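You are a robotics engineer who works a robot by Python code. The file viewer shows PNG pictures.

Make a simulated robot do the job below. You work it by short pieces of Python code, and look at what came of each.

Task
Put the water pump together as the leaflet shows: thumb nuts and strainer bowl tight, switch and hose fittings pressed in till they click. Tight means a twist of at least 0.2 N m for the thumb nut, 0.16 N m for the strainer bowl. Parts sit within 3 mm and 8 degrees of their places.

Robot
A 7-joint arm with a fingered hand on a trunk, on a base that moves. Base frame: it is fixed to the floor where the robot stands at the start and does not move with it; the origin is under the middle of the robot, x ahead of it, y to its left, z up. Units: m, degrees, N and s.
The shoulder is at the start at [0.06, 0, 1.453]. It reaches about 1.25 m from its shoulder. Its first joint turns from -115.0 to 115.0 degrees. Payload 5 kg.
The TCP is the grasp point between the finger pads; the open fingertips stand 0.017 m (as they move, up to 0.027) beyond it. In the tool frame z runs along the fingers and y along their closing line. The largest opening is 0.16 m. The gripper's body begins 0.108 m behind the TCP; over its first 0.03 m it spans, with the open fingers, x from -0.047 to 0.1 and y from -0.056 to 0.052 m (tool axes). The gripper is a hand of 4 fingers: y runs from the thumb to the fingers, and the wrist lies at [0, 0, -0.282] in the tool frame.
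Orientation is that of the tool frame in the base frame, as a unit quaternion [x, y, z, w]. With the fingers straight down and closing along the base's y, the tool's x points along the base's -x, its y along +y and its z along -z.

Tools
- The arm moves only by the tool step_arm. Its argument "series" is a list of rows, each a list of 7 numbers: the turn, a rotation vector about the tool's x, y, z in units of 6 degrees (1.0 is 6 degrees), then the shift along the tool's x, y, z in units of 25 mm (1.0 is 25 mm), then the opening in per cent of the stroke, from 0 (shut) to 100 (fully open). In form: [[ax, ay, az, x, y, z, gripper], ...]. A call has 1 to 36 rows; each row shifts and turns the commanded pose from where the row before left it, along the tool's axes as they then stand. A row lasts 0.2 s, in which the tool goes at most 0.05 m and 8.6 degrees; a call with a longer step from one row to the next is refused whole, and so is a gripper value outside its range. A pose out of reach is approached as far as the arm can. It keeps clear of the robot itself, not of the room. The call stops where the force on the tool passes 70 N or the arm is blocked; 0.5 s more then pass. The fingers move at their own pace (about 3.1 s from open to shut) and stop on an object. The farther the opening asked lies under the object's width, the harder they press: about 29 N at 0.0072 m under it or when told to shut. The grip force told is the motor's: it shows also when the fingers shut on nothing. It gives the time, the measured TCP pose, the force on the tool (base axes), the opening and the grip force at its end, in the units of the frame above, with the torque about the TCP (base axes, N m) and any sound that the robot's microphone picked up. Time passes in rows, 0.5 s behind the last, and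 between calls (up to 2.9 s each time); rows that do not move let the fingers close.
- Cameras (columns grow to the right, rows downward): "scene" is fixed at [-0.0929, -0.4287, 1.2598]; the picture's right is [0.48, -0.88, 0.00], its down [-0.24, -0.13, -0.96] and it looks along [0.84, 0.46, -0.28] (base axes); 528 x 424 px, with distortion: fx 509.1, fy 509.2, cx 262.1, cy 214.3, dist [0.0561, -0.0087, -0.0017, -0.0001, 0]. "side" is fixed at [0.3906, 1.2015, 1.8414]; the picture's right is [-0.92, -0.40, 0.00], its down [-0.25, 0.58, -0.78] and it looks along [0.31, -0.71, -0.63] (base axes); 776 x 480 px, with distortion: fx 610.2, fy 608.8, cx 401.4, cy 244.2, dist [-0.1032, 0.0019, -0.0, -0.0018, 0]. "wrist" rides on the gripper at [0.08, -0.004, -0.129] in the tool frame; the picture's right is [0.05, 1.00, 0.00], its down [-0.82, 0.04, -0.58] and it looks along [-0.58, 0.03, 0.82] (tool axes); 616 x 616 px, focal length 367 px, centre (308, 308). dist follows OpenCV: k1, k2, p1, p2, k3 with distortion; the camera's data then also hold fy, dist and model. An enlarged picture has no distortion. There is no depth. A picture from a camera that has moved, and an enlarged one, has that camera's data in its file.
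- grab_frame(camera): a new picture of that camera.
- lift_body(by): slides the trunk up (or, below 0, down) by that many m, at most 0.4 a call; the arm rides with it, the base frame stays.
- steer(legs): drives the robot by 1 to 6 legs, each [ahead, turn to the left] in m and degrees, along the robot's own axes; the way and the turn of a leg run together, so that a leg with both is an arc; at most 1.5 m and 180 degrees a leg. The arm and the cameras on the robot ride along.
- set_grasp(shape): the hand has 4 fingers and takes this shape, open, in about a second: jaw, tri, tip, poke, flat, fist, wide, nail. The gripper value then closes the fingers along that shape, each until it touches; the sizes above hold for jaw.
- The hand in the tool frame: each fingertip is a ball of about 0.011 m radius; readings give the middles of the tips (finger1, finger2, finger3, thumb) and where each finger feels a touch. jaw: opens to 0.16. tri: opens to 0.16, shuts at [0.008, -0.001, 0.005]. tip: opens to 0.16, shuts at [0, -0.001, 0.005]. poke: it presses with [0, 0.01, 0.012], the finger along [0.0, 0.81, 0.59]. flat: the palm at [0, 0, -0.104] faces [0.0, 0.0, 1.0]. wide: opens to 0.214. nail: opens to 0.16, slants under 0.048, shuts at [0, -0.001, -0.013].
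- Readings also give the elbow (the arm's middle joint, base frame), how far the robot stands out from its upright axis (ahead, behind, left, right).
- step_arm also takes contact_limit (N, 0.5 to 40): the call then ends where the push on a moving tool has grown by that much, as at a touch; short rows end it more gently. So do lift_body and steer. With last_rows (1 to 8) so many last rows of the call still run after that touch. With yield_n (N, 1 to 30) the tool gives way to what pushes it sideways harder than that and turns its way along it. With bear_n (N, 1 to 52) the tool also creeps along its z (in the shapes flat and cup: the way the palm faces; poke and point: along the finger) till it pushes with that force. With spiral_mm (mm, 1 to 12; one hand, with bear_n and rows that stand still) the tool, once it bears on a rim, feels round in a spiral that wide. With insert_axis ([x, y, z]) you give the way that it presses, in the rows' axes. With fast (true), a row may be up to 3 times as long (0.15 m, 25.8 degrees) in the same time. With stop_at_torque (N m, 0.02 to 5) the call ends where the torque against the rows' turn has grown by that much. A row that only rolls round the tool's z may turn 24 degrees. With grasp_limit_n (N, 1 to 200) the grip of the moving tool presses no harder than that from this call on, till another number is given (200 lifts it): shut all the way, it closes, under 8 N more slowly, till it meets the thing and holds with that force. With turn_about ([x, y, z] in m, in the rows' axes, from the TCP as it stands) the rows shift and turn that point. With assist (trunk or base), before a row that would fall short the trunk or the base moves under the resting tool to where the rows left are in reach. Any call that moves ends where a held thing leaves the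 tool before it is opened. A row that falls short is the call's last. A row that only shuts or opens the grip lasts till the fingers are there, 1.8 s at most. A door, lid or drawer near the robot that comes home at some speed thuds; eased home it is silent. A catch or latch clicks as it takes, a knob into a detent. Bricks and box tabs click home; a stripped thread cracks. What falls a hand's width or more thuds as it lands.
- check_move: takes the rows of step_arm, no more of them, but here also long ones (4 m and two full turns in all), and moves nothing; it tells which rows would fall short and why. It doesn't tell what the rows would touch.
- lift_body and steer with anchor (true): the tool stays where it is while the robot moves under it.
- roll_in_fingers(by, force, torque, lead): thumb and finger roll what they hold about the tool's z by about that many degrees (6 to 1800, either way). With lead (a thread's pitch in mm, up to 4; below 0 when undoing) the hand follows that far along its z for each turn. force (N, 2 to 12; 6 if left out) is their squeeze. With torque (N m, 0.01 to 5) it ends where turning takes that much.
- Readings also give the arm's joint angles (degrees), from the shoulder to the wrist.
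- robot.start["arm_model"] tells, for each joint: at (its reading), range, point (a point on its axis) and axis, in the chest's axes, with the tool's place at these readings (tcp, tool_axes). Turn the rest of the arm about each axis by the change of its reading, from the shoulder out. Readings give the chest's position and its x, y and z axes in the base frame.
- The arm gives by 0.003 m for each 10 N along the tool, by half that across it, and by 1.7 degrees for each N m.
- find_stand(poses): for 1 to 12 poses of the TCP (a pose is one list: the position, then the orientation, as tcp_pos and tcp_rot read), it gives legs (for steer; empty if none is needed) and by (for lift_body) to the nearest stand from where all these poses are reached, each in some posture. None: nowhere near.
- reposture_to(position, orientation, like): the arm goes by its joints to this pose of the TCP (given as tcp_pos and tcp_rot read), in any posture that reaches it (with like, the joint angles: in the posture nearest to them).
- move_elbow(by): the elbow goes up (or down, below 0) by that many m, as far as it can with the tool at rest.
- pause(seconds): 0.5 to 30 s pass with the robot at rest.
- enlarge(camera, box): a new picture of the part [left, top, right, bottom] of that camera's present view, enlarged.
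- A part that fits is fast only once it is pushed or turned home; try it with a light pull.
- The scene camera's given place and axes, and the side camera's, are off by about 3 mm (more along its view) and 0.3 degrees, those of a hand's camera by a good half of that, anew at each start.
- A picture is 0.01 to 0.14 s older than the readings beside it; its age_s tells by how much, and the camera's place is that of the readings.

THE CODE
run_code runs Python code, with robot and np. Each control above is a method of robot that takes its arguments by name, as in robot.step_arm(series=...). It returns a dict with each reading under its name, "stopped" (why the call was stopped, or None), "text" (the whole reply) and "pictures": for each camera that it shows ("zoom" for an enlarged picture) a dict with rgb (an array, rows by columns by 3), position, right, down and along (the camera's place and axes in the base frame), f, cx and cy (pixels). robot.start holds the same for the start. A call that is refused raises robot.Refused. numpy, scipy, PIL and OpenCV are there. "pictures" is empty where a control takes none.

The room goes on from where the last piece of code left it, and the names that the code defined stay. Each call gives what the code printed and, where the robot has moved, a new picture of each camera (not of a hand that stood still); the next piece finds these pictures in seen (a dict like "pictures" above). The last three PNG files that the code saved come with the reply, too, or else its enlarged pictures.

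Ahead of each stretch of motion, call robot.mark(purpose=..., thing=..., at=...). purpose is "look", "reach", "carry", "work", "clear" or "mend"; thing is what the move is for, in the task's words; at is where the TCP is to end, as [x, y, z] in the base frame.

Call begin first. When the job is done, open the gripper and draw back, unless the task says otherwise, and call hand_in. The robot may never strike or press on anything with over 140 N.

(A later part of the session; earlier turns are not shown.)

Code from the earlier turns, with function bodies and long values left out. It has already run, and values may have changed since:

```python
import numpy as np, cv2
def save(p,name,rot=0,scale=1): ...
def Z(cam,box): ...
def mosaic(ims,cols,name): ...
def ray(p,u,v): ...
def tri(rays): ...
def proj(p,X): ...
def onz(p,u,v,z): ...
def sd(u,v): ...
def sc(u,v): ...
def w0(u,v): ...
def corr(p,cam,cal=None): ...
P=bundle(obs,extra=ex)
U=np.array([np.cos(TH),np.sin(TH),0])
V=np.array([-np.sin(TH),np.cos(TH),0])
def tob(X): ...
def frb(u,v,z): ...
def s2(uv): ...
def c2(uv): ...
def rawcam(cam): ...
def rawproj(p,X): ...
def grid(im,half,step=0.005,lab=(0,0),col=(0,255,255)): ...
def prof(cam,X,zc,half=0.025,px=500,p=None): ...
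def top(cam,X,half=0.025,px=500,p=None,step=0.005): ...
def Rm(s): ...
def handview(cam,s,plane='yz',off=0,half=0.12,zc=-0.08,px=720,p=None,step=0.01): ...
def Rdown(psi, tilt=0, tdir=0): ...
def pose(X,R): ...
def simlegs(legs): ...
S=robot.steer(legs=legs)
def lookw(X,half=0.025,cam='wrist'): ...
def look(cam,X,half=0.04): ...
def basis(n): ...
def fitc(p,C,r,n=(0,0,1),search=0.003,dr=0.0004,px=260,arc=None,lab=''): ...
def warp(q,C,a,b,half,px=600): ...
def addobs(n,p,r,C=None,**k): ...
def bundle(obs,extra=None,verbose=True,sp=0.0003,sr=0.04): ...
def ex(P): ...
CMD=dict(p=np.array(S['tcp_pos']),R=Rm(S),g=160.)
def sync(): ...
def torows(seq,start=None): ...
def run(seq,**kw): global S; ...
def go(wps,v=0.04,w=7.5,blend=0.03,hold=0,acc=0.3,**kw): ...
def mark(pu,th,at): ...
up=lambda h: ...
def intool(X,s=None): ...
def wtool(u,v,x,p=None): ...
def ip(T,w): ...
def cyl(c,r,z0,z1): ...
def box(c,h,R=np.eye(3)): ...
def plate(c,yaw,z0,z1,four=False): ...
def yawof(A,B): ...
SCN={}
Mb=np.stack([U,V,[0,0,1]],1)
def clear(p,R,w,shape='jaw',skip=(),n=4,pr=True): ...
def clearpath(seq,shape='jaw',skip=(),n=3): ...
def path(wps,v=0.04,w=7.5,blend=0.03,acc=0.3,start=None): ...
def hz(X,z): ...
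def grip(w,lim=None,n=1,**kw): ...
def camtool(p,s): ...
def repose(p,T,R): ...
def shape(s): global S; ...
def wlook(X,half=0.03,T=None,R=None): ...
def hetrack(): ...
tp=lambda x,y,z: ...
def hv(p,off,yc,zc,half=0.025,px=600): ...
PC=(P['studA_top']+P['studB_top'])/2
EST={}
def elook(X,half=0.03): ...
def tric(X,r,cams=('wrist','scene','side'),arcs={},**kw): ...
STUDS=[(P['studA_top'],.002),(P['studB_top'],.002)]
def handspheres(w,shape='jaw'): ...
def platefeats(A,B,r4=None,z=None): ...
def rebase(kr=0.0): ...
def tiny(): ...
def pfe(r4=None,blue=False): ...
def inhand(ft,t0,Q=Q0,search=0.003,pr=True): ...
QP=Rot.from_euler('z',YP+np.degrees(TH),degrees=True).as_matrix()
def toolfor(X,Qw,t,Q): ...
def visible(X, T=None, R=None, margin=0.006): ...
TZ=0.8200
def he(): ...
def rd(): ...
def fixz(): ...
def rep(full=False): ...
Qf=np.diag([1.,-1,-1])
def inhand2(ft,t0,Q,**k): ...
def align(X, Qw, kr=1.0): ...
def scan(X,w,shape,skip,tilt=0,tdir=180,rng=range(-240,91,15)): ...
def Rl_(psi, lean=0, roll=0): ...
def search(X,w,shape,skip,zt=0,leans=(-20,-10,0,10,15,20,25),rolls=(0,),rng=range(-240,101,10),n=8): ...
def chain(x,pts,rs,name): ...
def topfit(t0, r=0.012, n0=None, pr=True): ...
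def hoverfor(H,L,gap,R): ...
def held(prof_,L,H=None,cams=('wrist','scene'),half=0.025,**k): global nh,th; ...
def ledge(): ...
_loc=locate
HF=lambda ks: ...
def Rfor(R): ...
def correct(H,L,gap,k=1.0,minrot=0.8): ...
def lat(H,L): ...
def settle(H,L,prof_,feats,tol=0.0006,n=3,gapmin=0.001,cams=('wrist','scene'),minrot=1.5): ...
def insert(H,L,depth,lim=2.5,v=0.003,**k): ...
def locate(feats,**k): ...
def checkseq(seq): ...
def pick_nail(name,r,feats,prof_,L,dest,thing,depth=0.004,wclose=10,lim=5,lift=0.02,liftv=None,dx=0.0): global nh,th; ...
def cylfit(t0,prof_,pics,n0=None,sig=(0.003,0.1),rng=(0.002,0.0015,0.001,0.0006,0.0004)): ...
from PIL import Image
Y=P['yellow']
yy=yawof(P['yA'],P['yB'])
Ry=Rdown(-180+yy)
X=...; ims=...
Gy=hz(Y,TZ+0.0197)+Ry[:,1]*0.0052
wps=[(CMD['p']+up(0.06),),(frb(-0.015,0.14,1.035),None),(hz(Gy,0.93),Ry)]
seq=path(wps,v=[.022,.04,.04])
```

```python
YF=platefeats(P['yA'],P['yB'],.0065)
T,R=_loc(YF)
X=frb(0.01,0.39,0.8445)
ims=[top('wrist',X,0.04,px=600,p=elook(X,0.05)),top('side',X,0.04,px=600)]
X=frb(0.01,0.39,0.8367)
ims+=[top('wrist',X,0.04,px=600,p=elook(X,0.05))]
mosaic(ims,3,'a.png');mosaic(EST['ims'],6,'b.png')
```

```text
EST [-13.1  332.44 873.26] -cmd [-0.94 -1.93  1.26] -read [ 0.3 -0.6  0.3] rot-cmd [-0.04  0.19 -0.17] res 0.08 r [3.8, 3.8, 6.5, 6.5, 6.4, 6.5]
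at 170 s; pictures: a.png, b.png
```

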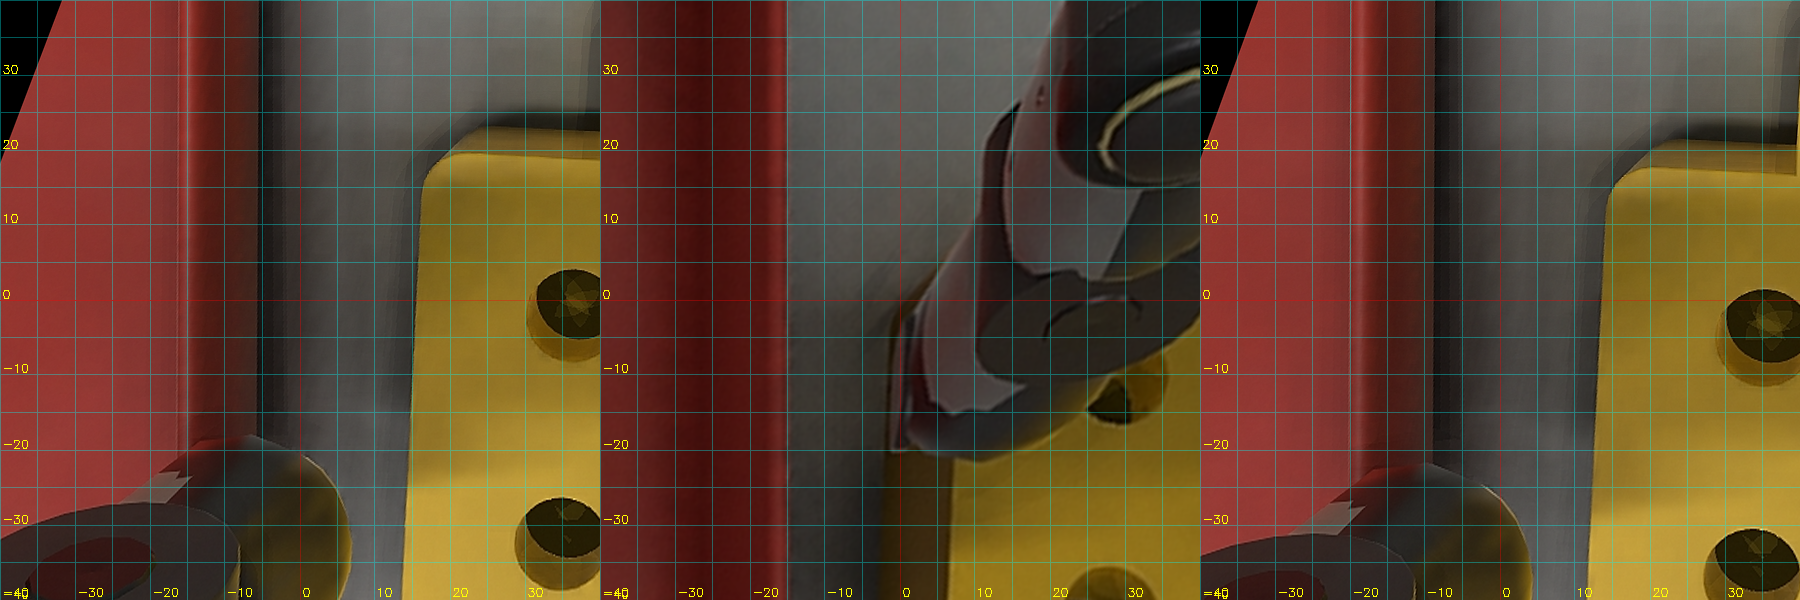

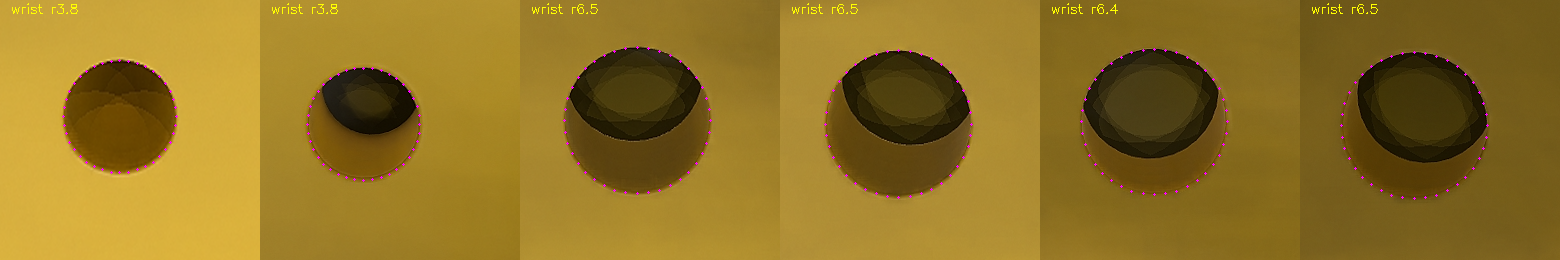

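```python
Gy=hz(Y,TZ+0.0197)+Ry[:,1]*0.0047
rebase()
go([(hz(Gy,0.864),Ry),(hz(Gy,0.856),Ry)],v=0.005,blend=0.002,contact_limit=3.5)
T,R=_loc(YF)
e=T-Gy;print(np.round(R.T@e*1000,2))
if abs((R.T@e)[1])<0.0013 and not S['stopped']:
    rebase()
    go([(hz(Gy,0.850),Ry),(Gy,Ry)],v=0.004,blend=0.002,contact_limit=3.5)
    if S['stopped']: fixz()
    T,R=_loc(YF+[]);print(np.round(R.T@(T-Gy)*1000,2))
```

```text
t 171.5 tcp [-13.2 335.1 857. ] err [-1.1  0.2  1. ] [-0.01  0.11  0.35] F [-0.4, 0.8, 0.1] M [0.0, 0.0, -0.01] w 0.0878 ff 0.1 elbow [-0.15  0.39  1.58]
    fingertips: [[0.0294, 0.0533, 0.0062], [0.0, 0.054, 0.0049], [-0.0304, 0.0541, 0.0061], [-0.0001, -0.057, 0.0039]]
    joint angles: [-36.5, 71.1, -18.0, 105.9, 77.0, 17.6, 56.5]
EST [-11.7  334.63 857.  ] -cmd [ 0.44 -0.24  1.  ] -read [ 1.5 -0.5 -0. ] rot-cmd [-0.05  0.2  -0.16] res 0.06 r [3.7, 3.8, 6.5, 6.5, 6.5, 6.5]
[  0.39   0.23 -17.3 ]
t 172.9 tcp [-13.5 335.1 839. ] err [-1.4  0.3 -0.7] [-0.02  0.23  0.35] F [0.3, 0.0, -0.2] M [-0.03, -0.05, 0.05] w 0.0878 ff 0.0 elbow [-0.15  0.39  1.56]
    fingertips: [[0.0294, 0.0533, 0.0062], [0.0, 0.054, 0.0049], [-0.0304, 0.0541, 0.0061], [-0.0001, -0.057, 0.0039]]
    joint angles: [-35.4, 72.8, -16.6, 104.6, 78.1, 16.3, 55.2]
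EST [-12.73 335.23 839.17] -cmd [-0.59  0.35 -0.53] -read [0.8 0.1 0.2] rot-cmd [-0.03  0.24 -0.16] res 0.06 r [3.8, 3.8, 6.5, 6.5, 6.5, 6.6]
[-0.61 -0.32  0.53]
at 173 s; pictures: scene, wrist, side, 922_zoom.png, 923_zoom.png, 924_zoom.png
```

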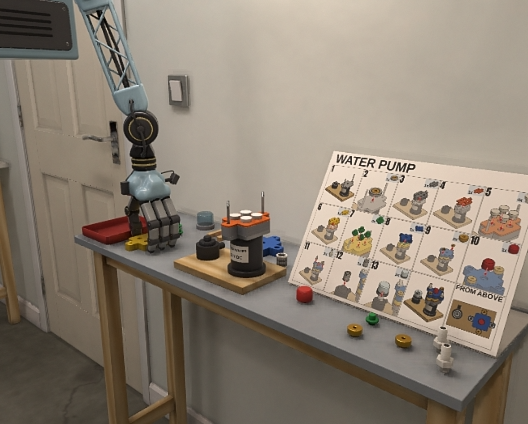

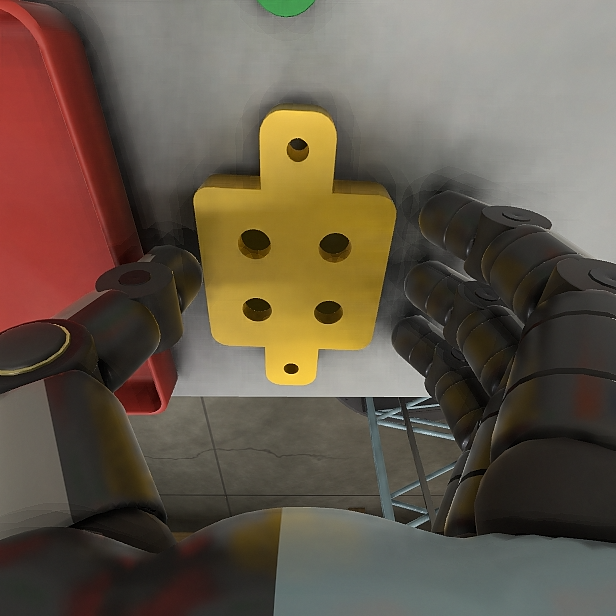

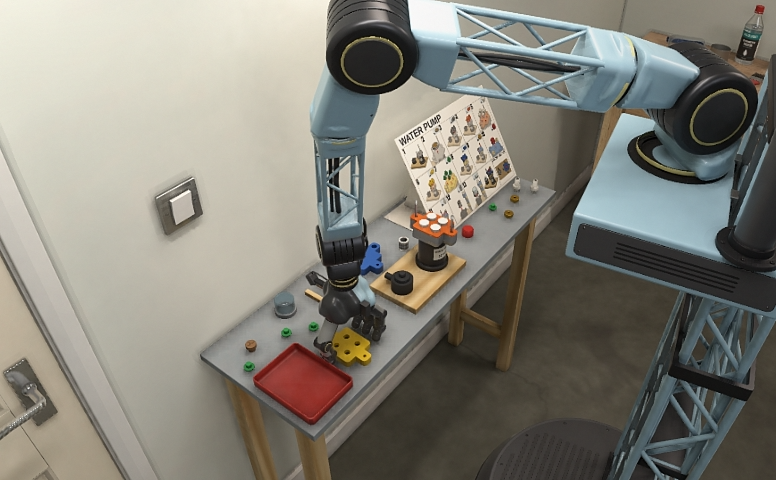

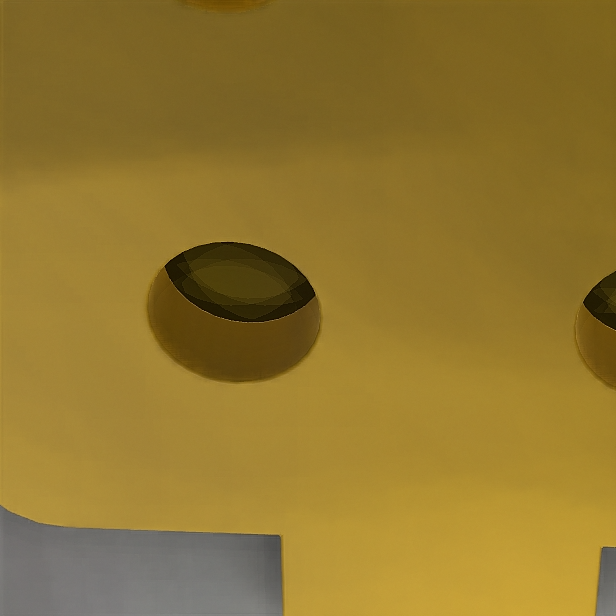

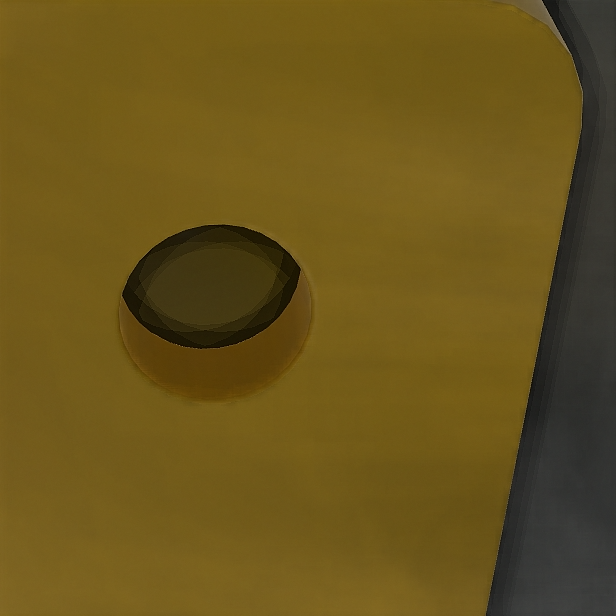

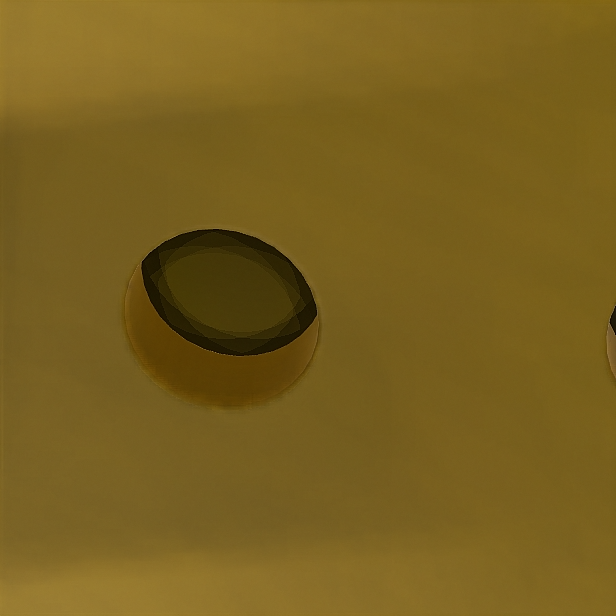

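```python
rebase()
grip(66,20,n=2)
mark('carry','yellow plate',hz(PC,0.973))
go([(CMD['p']+up(0.035)-V*0.003,)],v=0.012)
th,Qh=inhand2(pfe(.0065),np.array([0.0008,0.0,0.0025]),Qf)
tiny()
```

```text
t 174.3 tcp [-13.6 334.6 839. ] err [-0.9 -0.6 -0.2] [-0.02  0.23  0.35] F [-0.7, -0.1, -0.3] M [-0.07, 0.01, 0.01] w 0.0703 ff 18.6 elbow [-0.15  0.39  1.56]
    mean force: [0.06, -0.02, 0.19]
    fingertips: [[0.0305, 0.0446, 0.0063], [-0.0003, 0.045, 0.0057], [-0.0301, 0.0447, 0.0061], [0.0006, -0.0491, 0.0044]]
    touch: [[0.0305, 0.0365, 0.007], [-0.0004, 0.0379, 0.0058], [-0.03, 0.0375, 0.0066], [0.0002, -0.0389, 0.0043]]
    joint angles: [-35.5, 72.8, -16.7, 104.6, 78.0, 16.4, 55.4]
t 175.6 tcp [-15.2 333.1 875. ] err [-2.5  0.9  0.8] [-0.02  0.23  0.35] F [0.3, 0.3, -0.9] M [-0.01, 0.03, -0.03] w 0.0704 ff 18.1 elbow [-0.16  0.39  1.59]
    fingertips: [[0.0305, 0.0446, 0.0063], [0.0003, 0.0439, 0.0061], [-0.0301, 0.0437, 0.0058], [0.0006, -0.0491, 0.0044]]
    touch: [[0.0306, 0.0353, 0.0057], [-0.0001, 0.0369, 0.0065], [-0.0294, 0.0357, 0.0062], [-0.0002, -0.0393, 0.0041]]
    joint angles: [-36.6, 69.1, -18.3, 107.6, 75.8, 17.7, 57.2]
inhand [ 0.98 -1.42  1.69] rot [0.47 0.49 0.16]
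at 176 s; pictures: scene, wrist, side, z.png
```

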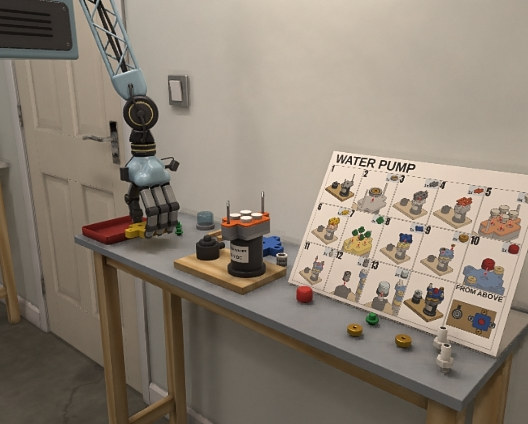

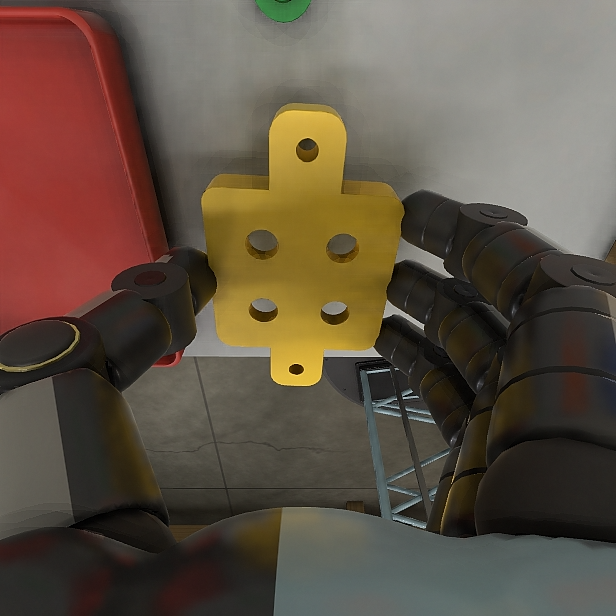

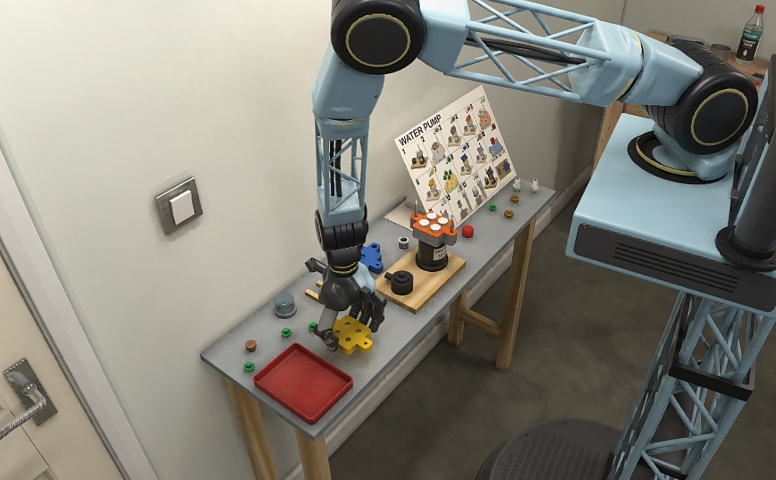

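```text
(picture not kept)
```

```python
del SCN['yellow']
Xh=hz(PC,1.0033+0.0165+0.006)
Tn,Rn=toolfor(Xh,QP,th,Qh)
wps=[(frb(-0.008,0.16,1.045),None),(hz(Tn,1.045),Rn),(Tn,Rn)]
seq=path(wps,v=[.035,.03,.008],blend=0.02);print(len(seq),clearpath(seq,'jaw',n=3))
run(seq)
FX=[(P['red'],.0127),(P['screen'],.0096)]
for f in FX+STUDS: print(visible(f[0]))
tiny()
```

```text
17 [(25.9, 'studA', 'nail', 12), (27.6, 'tray', 'nail', 0), (28.7, 'studB', 'nail', 12)]
t 179.4 tcp [  -1.7   -2.  1026.5] err [-1.  -0.9 -1. ] [-0.17  0.01  0.02] F [1.0, 0.3, -1.1] M [-0.02, -0.01, -0.01] w 0.0704 ff 17.2 elbow [-0.1   0.16  1.73]
    fingertips: [[0.0305, 0.0446, 0.0063], [0.0003, 0.0439, 0.0061], [-0.0301, 0.0437, 0.0058], [0.0006, -0.0491, 0.0044]]
    touch: [[0.0301, 0.0365, 0.0066], [-0.0004, 0.036, 0.0058], [-0.0305, 0.0364, 0.0059], [0.0001, -0.0397, 0.0034]]
    joint angles: [-8.4, 51.6, -26.6, 124.7, 70.3, 21.2, 21.7]
True
False
True
True
at 179 s; pictures: scene, wrist, side, z.png
```

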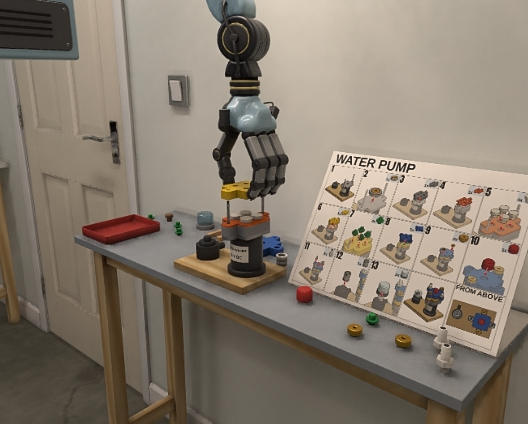

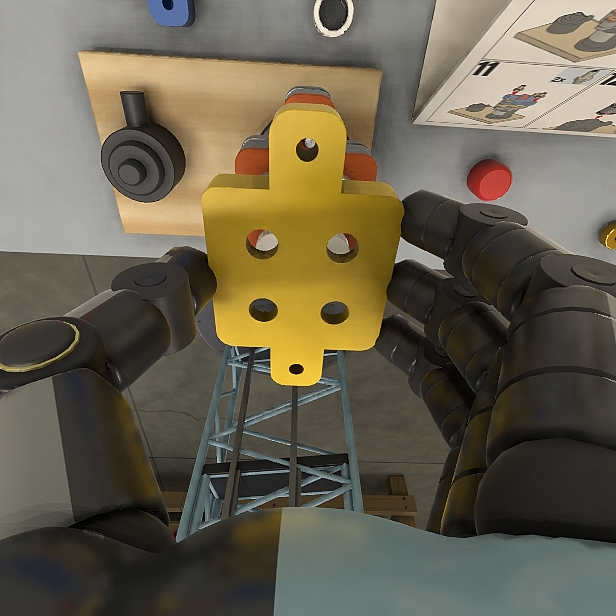

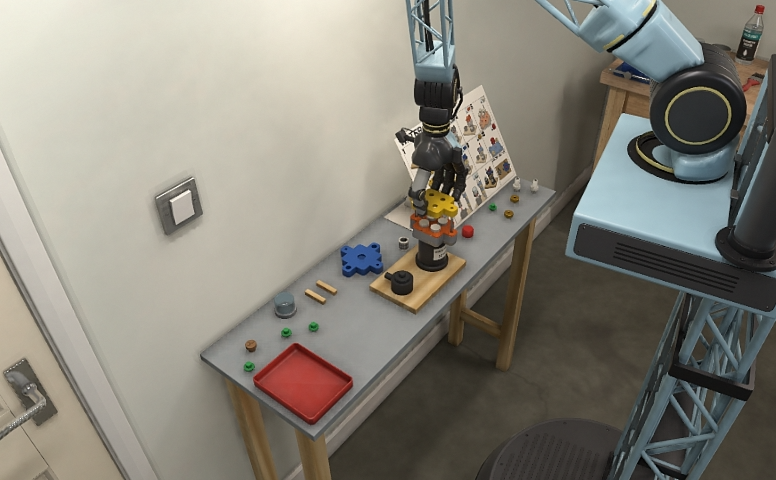

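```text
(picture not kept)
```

```python
FX=[(P['red'],.0127),(P['screen'],.0096),STUDS[1]]
T,R=_loc(FX)
th,Qh=inhand2(pfe(.0065),th,Qh)
def platepose():
    T,R=EST['T'],EST['R'];C=T+R@th;Qw=R@Qh
    a,b=C-Qw[:,0]*.052,C+Qw[:,0]*.052
    print('A-stud',np.round(Mb.T@(a-P['studA_top'])*1000,2),'B-stud',np.round(Mb.T@(b-P['studB_top'])*1000,2),'tilt',np.round(np.degrees(Mb.T@Qw[:,2])[:2],2));return a,b
a,b=platepose()
A=tric(a,.0037);print(np.round(Mb.T@(A-P['studA_top'])*1000,2))
Xs=tric(P['strainer'],.009,dr=0.0006)
mosaic(EST['ims'],5,'a.png')
```

```text
EST [   0.92    0.32 1026.47] -cmd [ 1.63  1.41 -1.04] -read [ 2.6  2.3 -0. ] rot-cmd [-0.04  0.2  -0.15] res 0.06 r [12.5, 9.5, 2.0]
inhand [ 1.07 -1.48  1.89] rot [0.29 0.27 0.12]
A-stud [ 1.63  1.57 21.56] B-stud [ 1.8   1.37 20.94] tilt [0.42 0.22]
  tri [ -50.05    1.78 1024.91] res [0.04 0.02 0.04] r [np.float64(3.74), np.float64(3.51), np.float64(3.66)] tool [-50.95  -1.59   2.16]
[ 1.62  1.56 21.54]
  tri [  0.79 123.84 884.81] res [1.86 1.85 0.16] r [np.float64(8.7), np.float64(9.04), np.float64(8.78)] tool [   1.84 -124.76  140.56]
at 179 s; pictures: a.png
```

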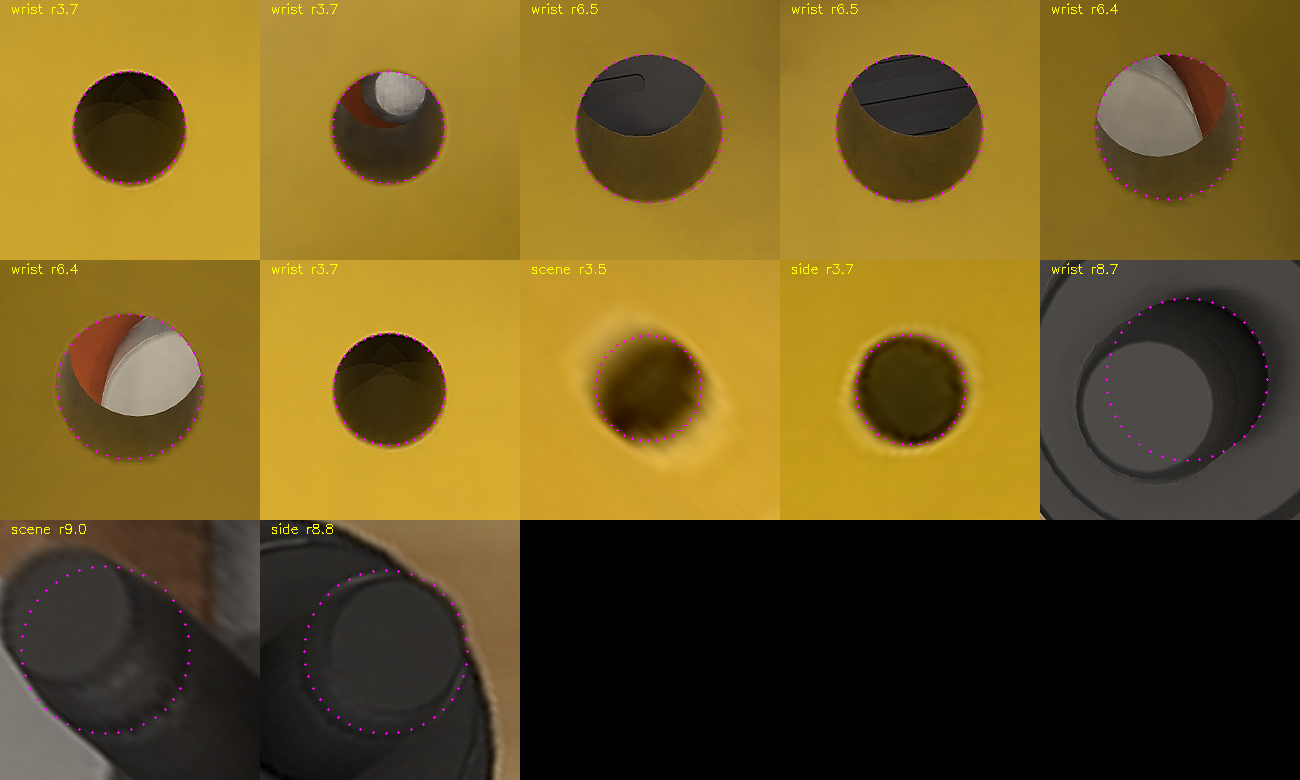

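```python
Tn,Rn=align(hz(PC,1.0033+0.0165+0.002),QP,kr=0.6)
rebase();go([(Tn,Rn)],v=0.003,w=2)
T,R=_loc(FX);th,Qh=inhand2(pfe(.0065),th,Qh);a,b=platepose()
A=tric(a,.0037);print(np.round(Mb.T@(A-P['studA_top'])*1000,2));tiny()
```

```text
move [-1.72 -1.48 -2.76] [ 0.13 -0.25  0.06]
t 180.0 tcp [  -1.8   -1.5 1025. ] err [-1.  -0.4  1.3] [-0.3   0.26 -0.05] F [-0.5, -0.6, -0.8] M [-0.02, -0.01, 0.01] w 0.0704 ff 17.8 elbow [-0.1   0.16  1.73]
    fingertips: [[0.0305, 0.0446, 0.0063], [0.0003, 0.0439, 0.0061], [-0.0301, 0.0437, 0.0058], [0.0006, -0.0491, 0.0044]]
    touch: [[0.0297, 0.0352, 0.0061], [-0.0003, 0.0358, 0.006], [-0.0304, 0.0361, 0.0065], [0.0, -0.04, 0.0042]]
    joint angles: [-7.9, 51.7, -26.1, 124.8, 70.9, 20.8, 20.9]
EST [  -1.03   -0.47 1024.03] -cmd [-0.22  0.69  0.32] -read [ 0.8  1.  -1. ] rot-cmd [-0.12  0.4  -0.33] res 0.06 r [12.8, 9.5, 2.0]
inhand [ 1.09 -1.49  1.88] rot [0.24 0.21 0.13]
A-stud [-0.28  0.9  19.15] B-stud [-0.12  0.48 18.5 ] tilt [0.43 0.22]
  tri [ -51.85    1.13 1022.79] res [0.17 0.17 0.12] r [np.float64(3.74), np.float64(3.51), np.float64(3.66)] tool [-50.8   -1.62   1.8 ]
[-0.17  0.92 19.42]
at 180 s; pictures: scene, wrist, side, z.png
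```

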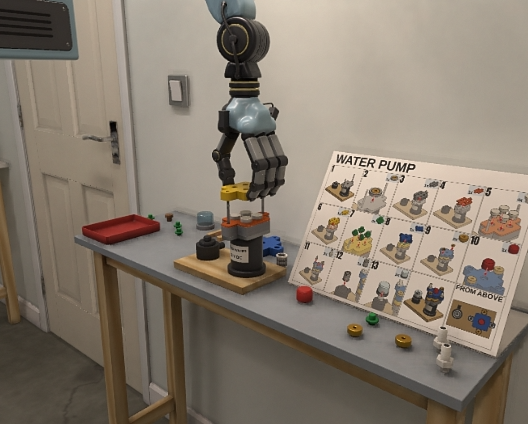

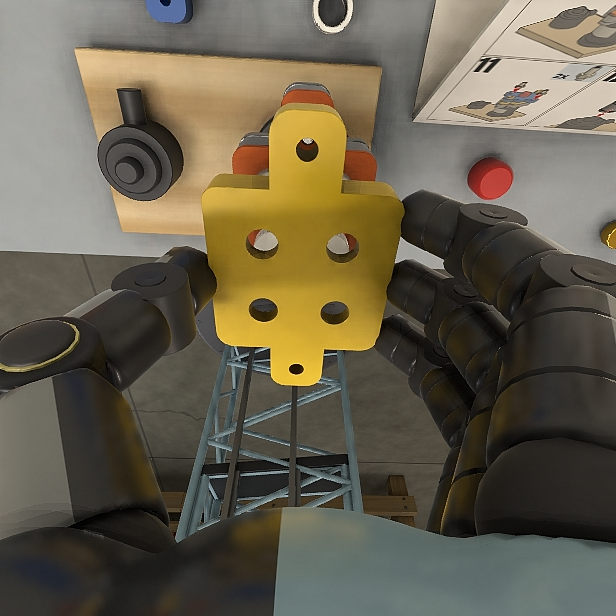

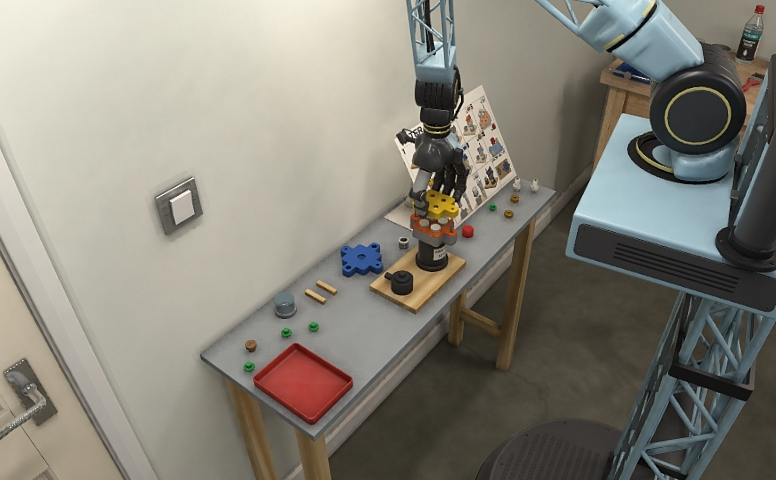

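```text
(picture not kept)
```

```python
rebase()
p0=CMD['p']+V*(-0.0007)+U*0.0002
dz=(EST['T']+EST['R']@th)[2]-0.9695
go([(p0-up(0.002),),(p0-up(0.012),),(p0-up(dz),)],v=[.002,.004,.005],blend=0.0005,contact_limit=6,yield_n=2)
sync();CMD['p']=rd()
T,R=locate([(P['red'],.0127),(P['screen'],.0096)]+STUDS);th,Qh=inhand2(pfe(.0065)[2:],th,Qh);a,b=platepose();print('top z',(a[2]+b[2])/2)
mosaic([prof('scene',PC,0.965,0.07,700),prof('side',PC,0.965,0.07,700)],2,'a.png')
```

```text
t 181.8 tcp [  -2.6   -2.  1007.4] err [-1.8 -0.8 36. ] [-0.28  0.15  0.31] F [0.9, 1.3, -0.7] M [0.0, -0.02, -0.02] w 0.0704 ff 17.7 elbow [-0.09  0.15  1.72]
    fingertips: [[0.0305, 0.0446, 0.0063], [0.0, 0.0448, 0.0061], [-0.0303, 0.0442, 0.0065], [0.0006, -0.0491, 0.0044]]
    touch: [[0.0299, 0.0371, 0.0056], [-0.0001, 0.0361, 0.0053], [-0.0297, 0.0352, 0.0058], [0.0002, -0.0396, 0.004]]
    joint angles: [-5.7, 53.2, -23.5, 123.9, 73.0, 19.0, 18.2]
    stopped in row 7: the force on the tool changed by as much as was asked; the commanded pose now lies on the row's line, as far along as the tool got
EST [  -1.19   -1.41 1006.29] -cmd [ 1.43  0.61 -1.11] -read [ 1.4  0.6 -1.1] rot-cmd [ 0.12  0.15 -0.21] res 0.07 r [12.8, 1.9, 2.0]
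inhand [ 1.36 -1.22  1.95] rot [ 0.3  -2.94  0.16]
A-stud [-0.09 -0.65  4.11] B-stud [-0.12 -0.38 -2.08] tilt [3.48 0.22]
top z 1.004316788425261
at 182 s; pictures: scene, wrist, side, a.png
```

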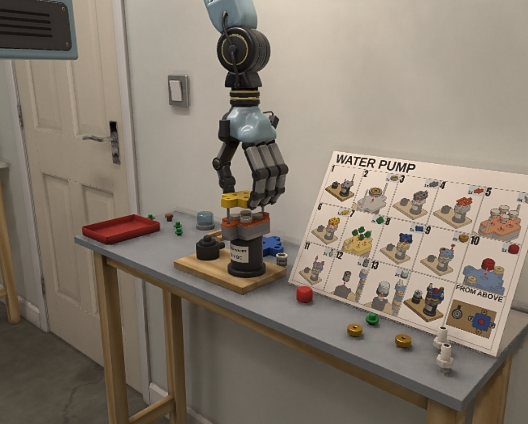

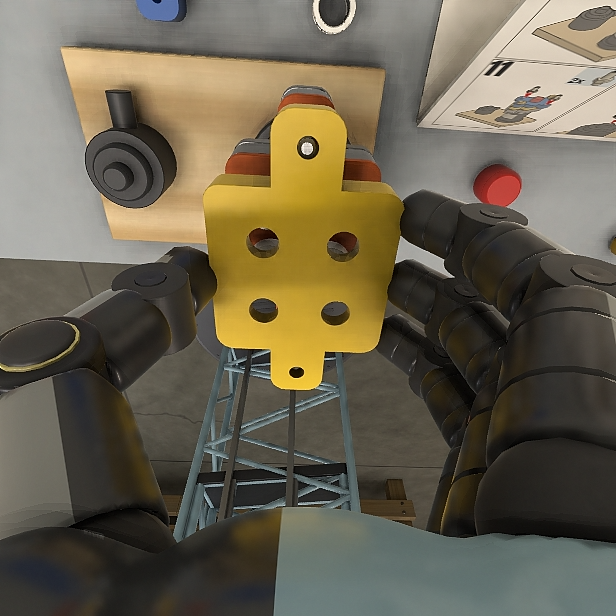

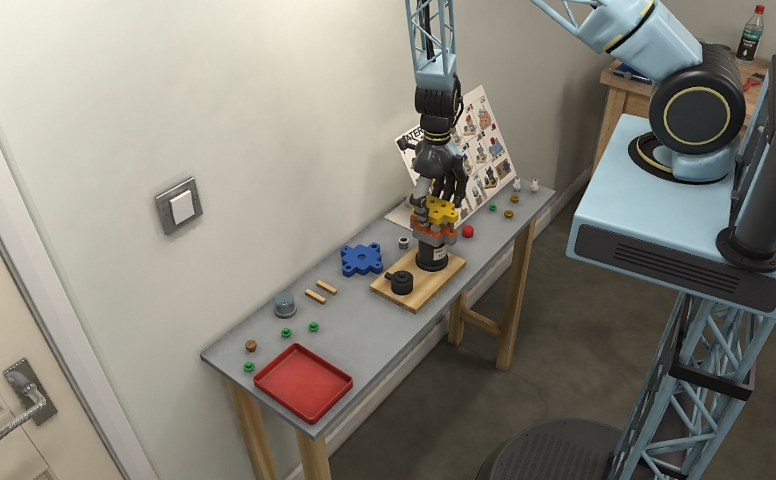

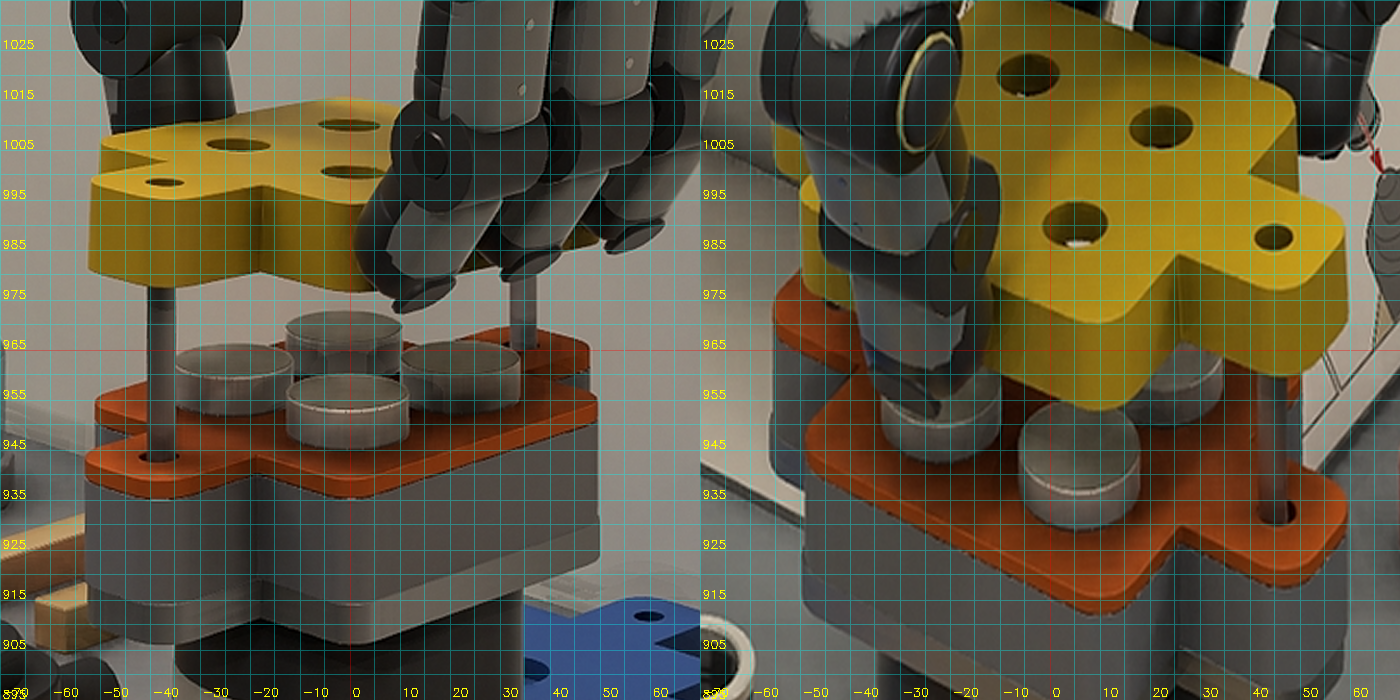

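```python
mark('mend','yellow plate',hz(PC,1.01))
Tn,Rn=align(hz(PC+V*0.0001,1.0085),QP,kr=1.0)
rebase();go([(Tn,Rn)],v=0.003,w=1.5)
FY=[(P['red'],.0127),(P['screen'],.0096),STUDS[1]]
T,R=_loc(FY);th,Qh=inhand2(pfe(.0065),th,Qh);a,b=platepose()
A=tric(a,.0037);print(np.round(Mb.T@(A-P['studA_top'])*1000,2));mosaic(EST['ims'],5,'a.png')
```

```text
move [-0.01  0.61  4.09] [ 0.22 -3.48 -0.15]
t 182.8 tcp [  -3.    -3.1 1010.3] err [-1.8 -2.3 -0.1] [-0.03  0.04  0.16] F [0.0, 2.2, -0.4] M [0.06, 0.0, -0.06] w 0.0704 ff 18.2 elbow [-0.09  0.1   1.74]
    fingertips: [[0.0305, 0.0446, 0.0063], [0.0, 0.0448, 0.0061], [-0.0303, 0.0442, 0.0065], [0.0006, -0.0491, 0.0044]]
    touch: [[0.0296, 0.0368, 0.0051], [-0.0003, 0.0355, 0.0057], [-0.0304, 0.0353, 0.0059], [0.0003, -0.0396, 0.0035]]
    joint angles: [0.8, 50.5, -16.1, 126.4, 84.3, 11.9, 4.6]
EST [  -0.62   -1.52 1010.54] -cmd [ 0.59 -0.72  0.15] -read [2.4 1.6 0.2] rot-cmd [-0.05  0.27  0.04] res 0.06 r [12.5, 9.5, 2.0]
inhand [ 1.28 -1.24  1.96] rot [ 0.27 -2.55  0.18]
A-stud [ 0.42 -0.8   5.02] B-stud [ 0.59 -0.4   5.66] tilt [-0.28  0.21]
  tri [ -51.21   -0.41 1008.53] res [0.2  0.19 0.09] r [np.float64(3.78), np.float64(3.59), np.float64(3.66)] tool [-50.62  -1.56  -0.5 ]
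[ 0.47 -0.62  5.16]
at 183 s; pictures: scene, wrist, side, a.png
```

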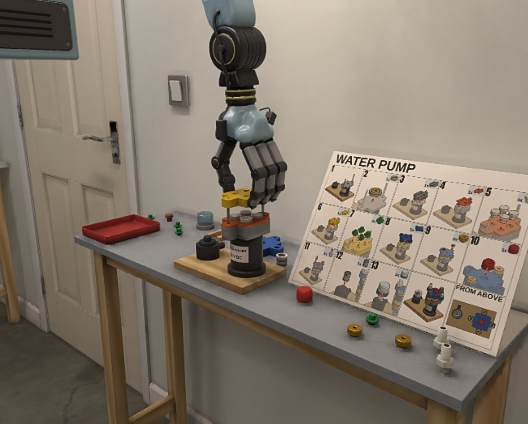

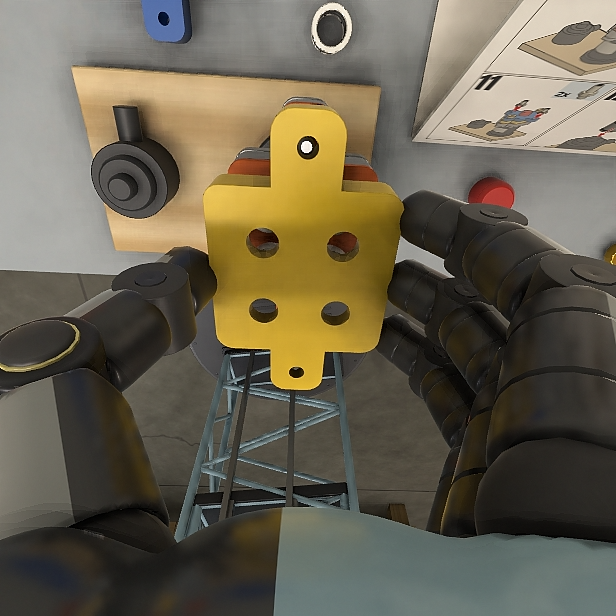

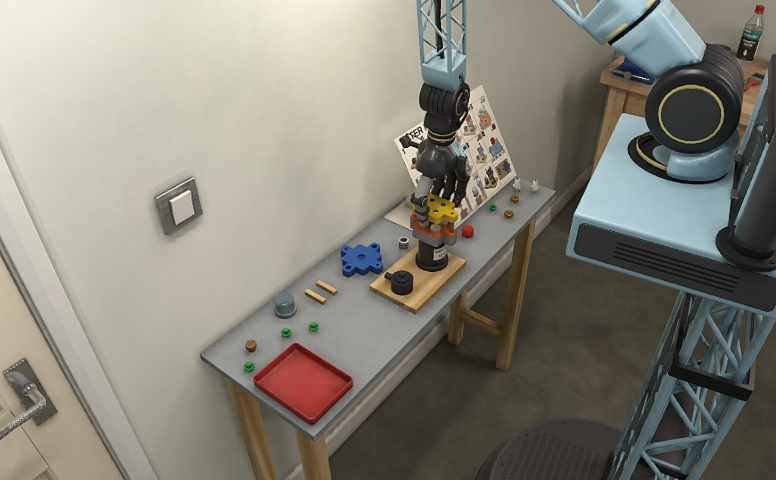

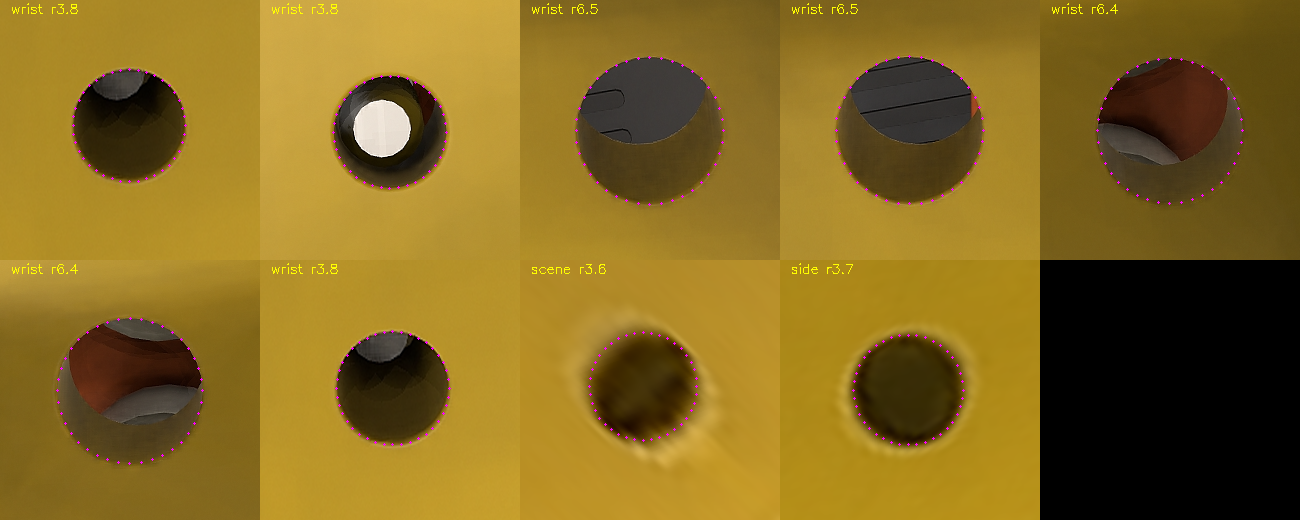

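```python
mark('carry','yellow plate',hz(PC,0.973))
rebase()
p0=CMD['p']+V*0.0011-U*0.0005
go([(p0+up(0.0003),),(p0-up(0.012),)],v=[.0012,.003],blend=0.0003,contact_limit=4)
if S['stopped']: sync();CMD['p']=rd()
FY=[(P['red'],.0127),(P['screen'],.0096)]+STUDS
T,R=locate(FY);th,Qh=inhand2(pfe(.0065)[2:],th,Qh);a,b=platepose();tiny()
```

```text
t 184.3 tcp [ -1.5  -0.5 999.2] err [-0.4 -0.1  0.7] [-0.05  0.27 -0.07] F [-1.0, -0.2, 0.0] M [-0.01, 0.01, 0.0] w 0.0704 ff 18.0 elbow [-0.08  0.09  1.73]
    fingertips: [[0.0305, 0.0446, 0.0063], [0.0, 0.0448, 0.0061], [-0.0303, 0.0442, 0.0065], [0.0006, -0.0491, 0.0044]]
    touch: [[0.0299, 0.037, 0.0059], [-0.0007, 0.0355, 0.0063], [-0.0303, 0.0355, 0.0059], [-0.0005, -0.0399, 0.0036]]
    joint angles: [2.3, 51.7, -14.3, 125.9, 88.2, 10.8, 0.5]
EST [ -0.55  -0.27 998.13] -cmd [ 0.56  0.15 -0.41] -read [ 1.   0.3 -1.1] rot-cmd [-0.03  0.21 -0.01] res 0.0 r [2.0, 2.0]
inhand [ 1.32 -1.16  1.99] rot [ 0.21 -2.9   0.12]
A-stud [ 0.53  0.37 -7.15] B-stud [ 0.69  0.77 -7.05] tilt [0.02 0.26]
at 184 s; pictures: scene, wrist, side, z.png
```

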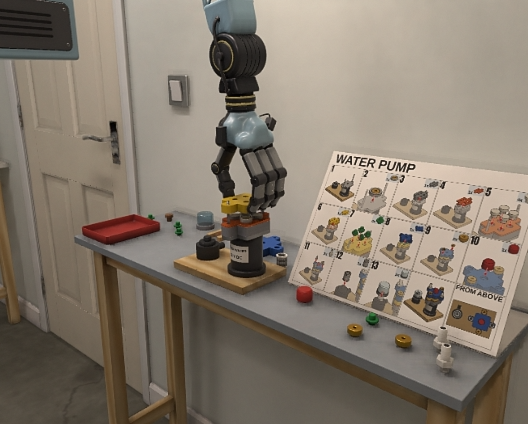

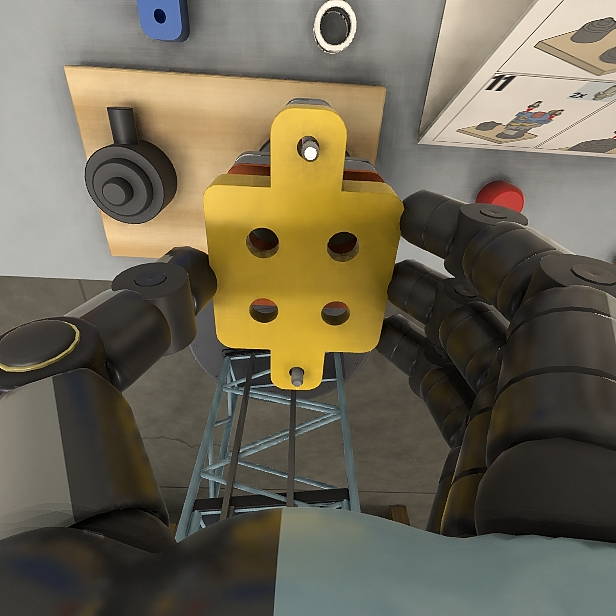

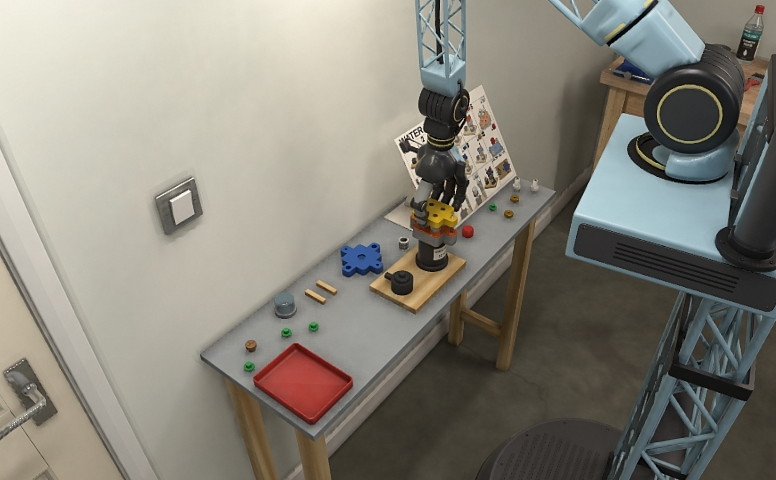

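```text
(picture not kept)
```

```python
rebase()
p0=CMD['p']-U*0.0007-V*0.0002
dz=(a[2]+b[2])/2-0.9695
go([(p0-up(0.005),),(p0-up(dz),)],v=[.004,.004],blend=0.0005,contact_limit=5)
if S['stopped']: fixz()
T,R=locate(FY);th,Qh=inhand2(pfe(.0065)[2:],th,Qh);a,b=platepose();print('top z',(a[2]+b[2])/2)
mosaic([prof('scene',PC,0.965,0.07,700),prof('side',PC,0.965,0.07,700)],2,'a.png')
```

```text
t 186.0 tcp [ -3.2  -1.8 974.8] err [-1.9 -1.4  3.4] [-0.02  0.04  0.05] F [0.1, 0.2, 3.3] M [-0.02, 0.05, -0.01] w 0.0704 ff 17.9 elbow [-0.07  0.1   1.7 ]
    fingertips: [[0.0305, 0.0446, 0.0063], [0.0, 0.0448, 0.0061], [-0.0303, 0.0442, 0.0065], [0.0006, -0.0491, 0.0044]]
    touch: [[0.0304, 0.037, 0.0058], [-0.0004, 0.0363, 0.0054], [-0.0294, 0.0358, 0.0061], [-0.0003, -0.0393, 0.0046]]
    joint angles: [2.4, 54.8, -14.2, 124.7, 98.7, 11.3, -9.6]
EST [ -1.54  -0.65 973.62] -cmd [ 1.64  1.2  -1.18] -read [ 1.6  1.2 -1.2] rot-cmd [-0.04  0.06  0.04] res 0.01 r [2.0, 2.0]
inhand [ 1.34 -1.17  1.9 ] rot [ 0.33 -3.26  0.16]
A-stud [ -0.44  -0.02 -31.38] B-stud [ -0.27   0.41 -31.64] tilt [0.22 0.14]
top z 0.9717888140516906
at 186 s; pictures: scene, wrist, side, a.png
```

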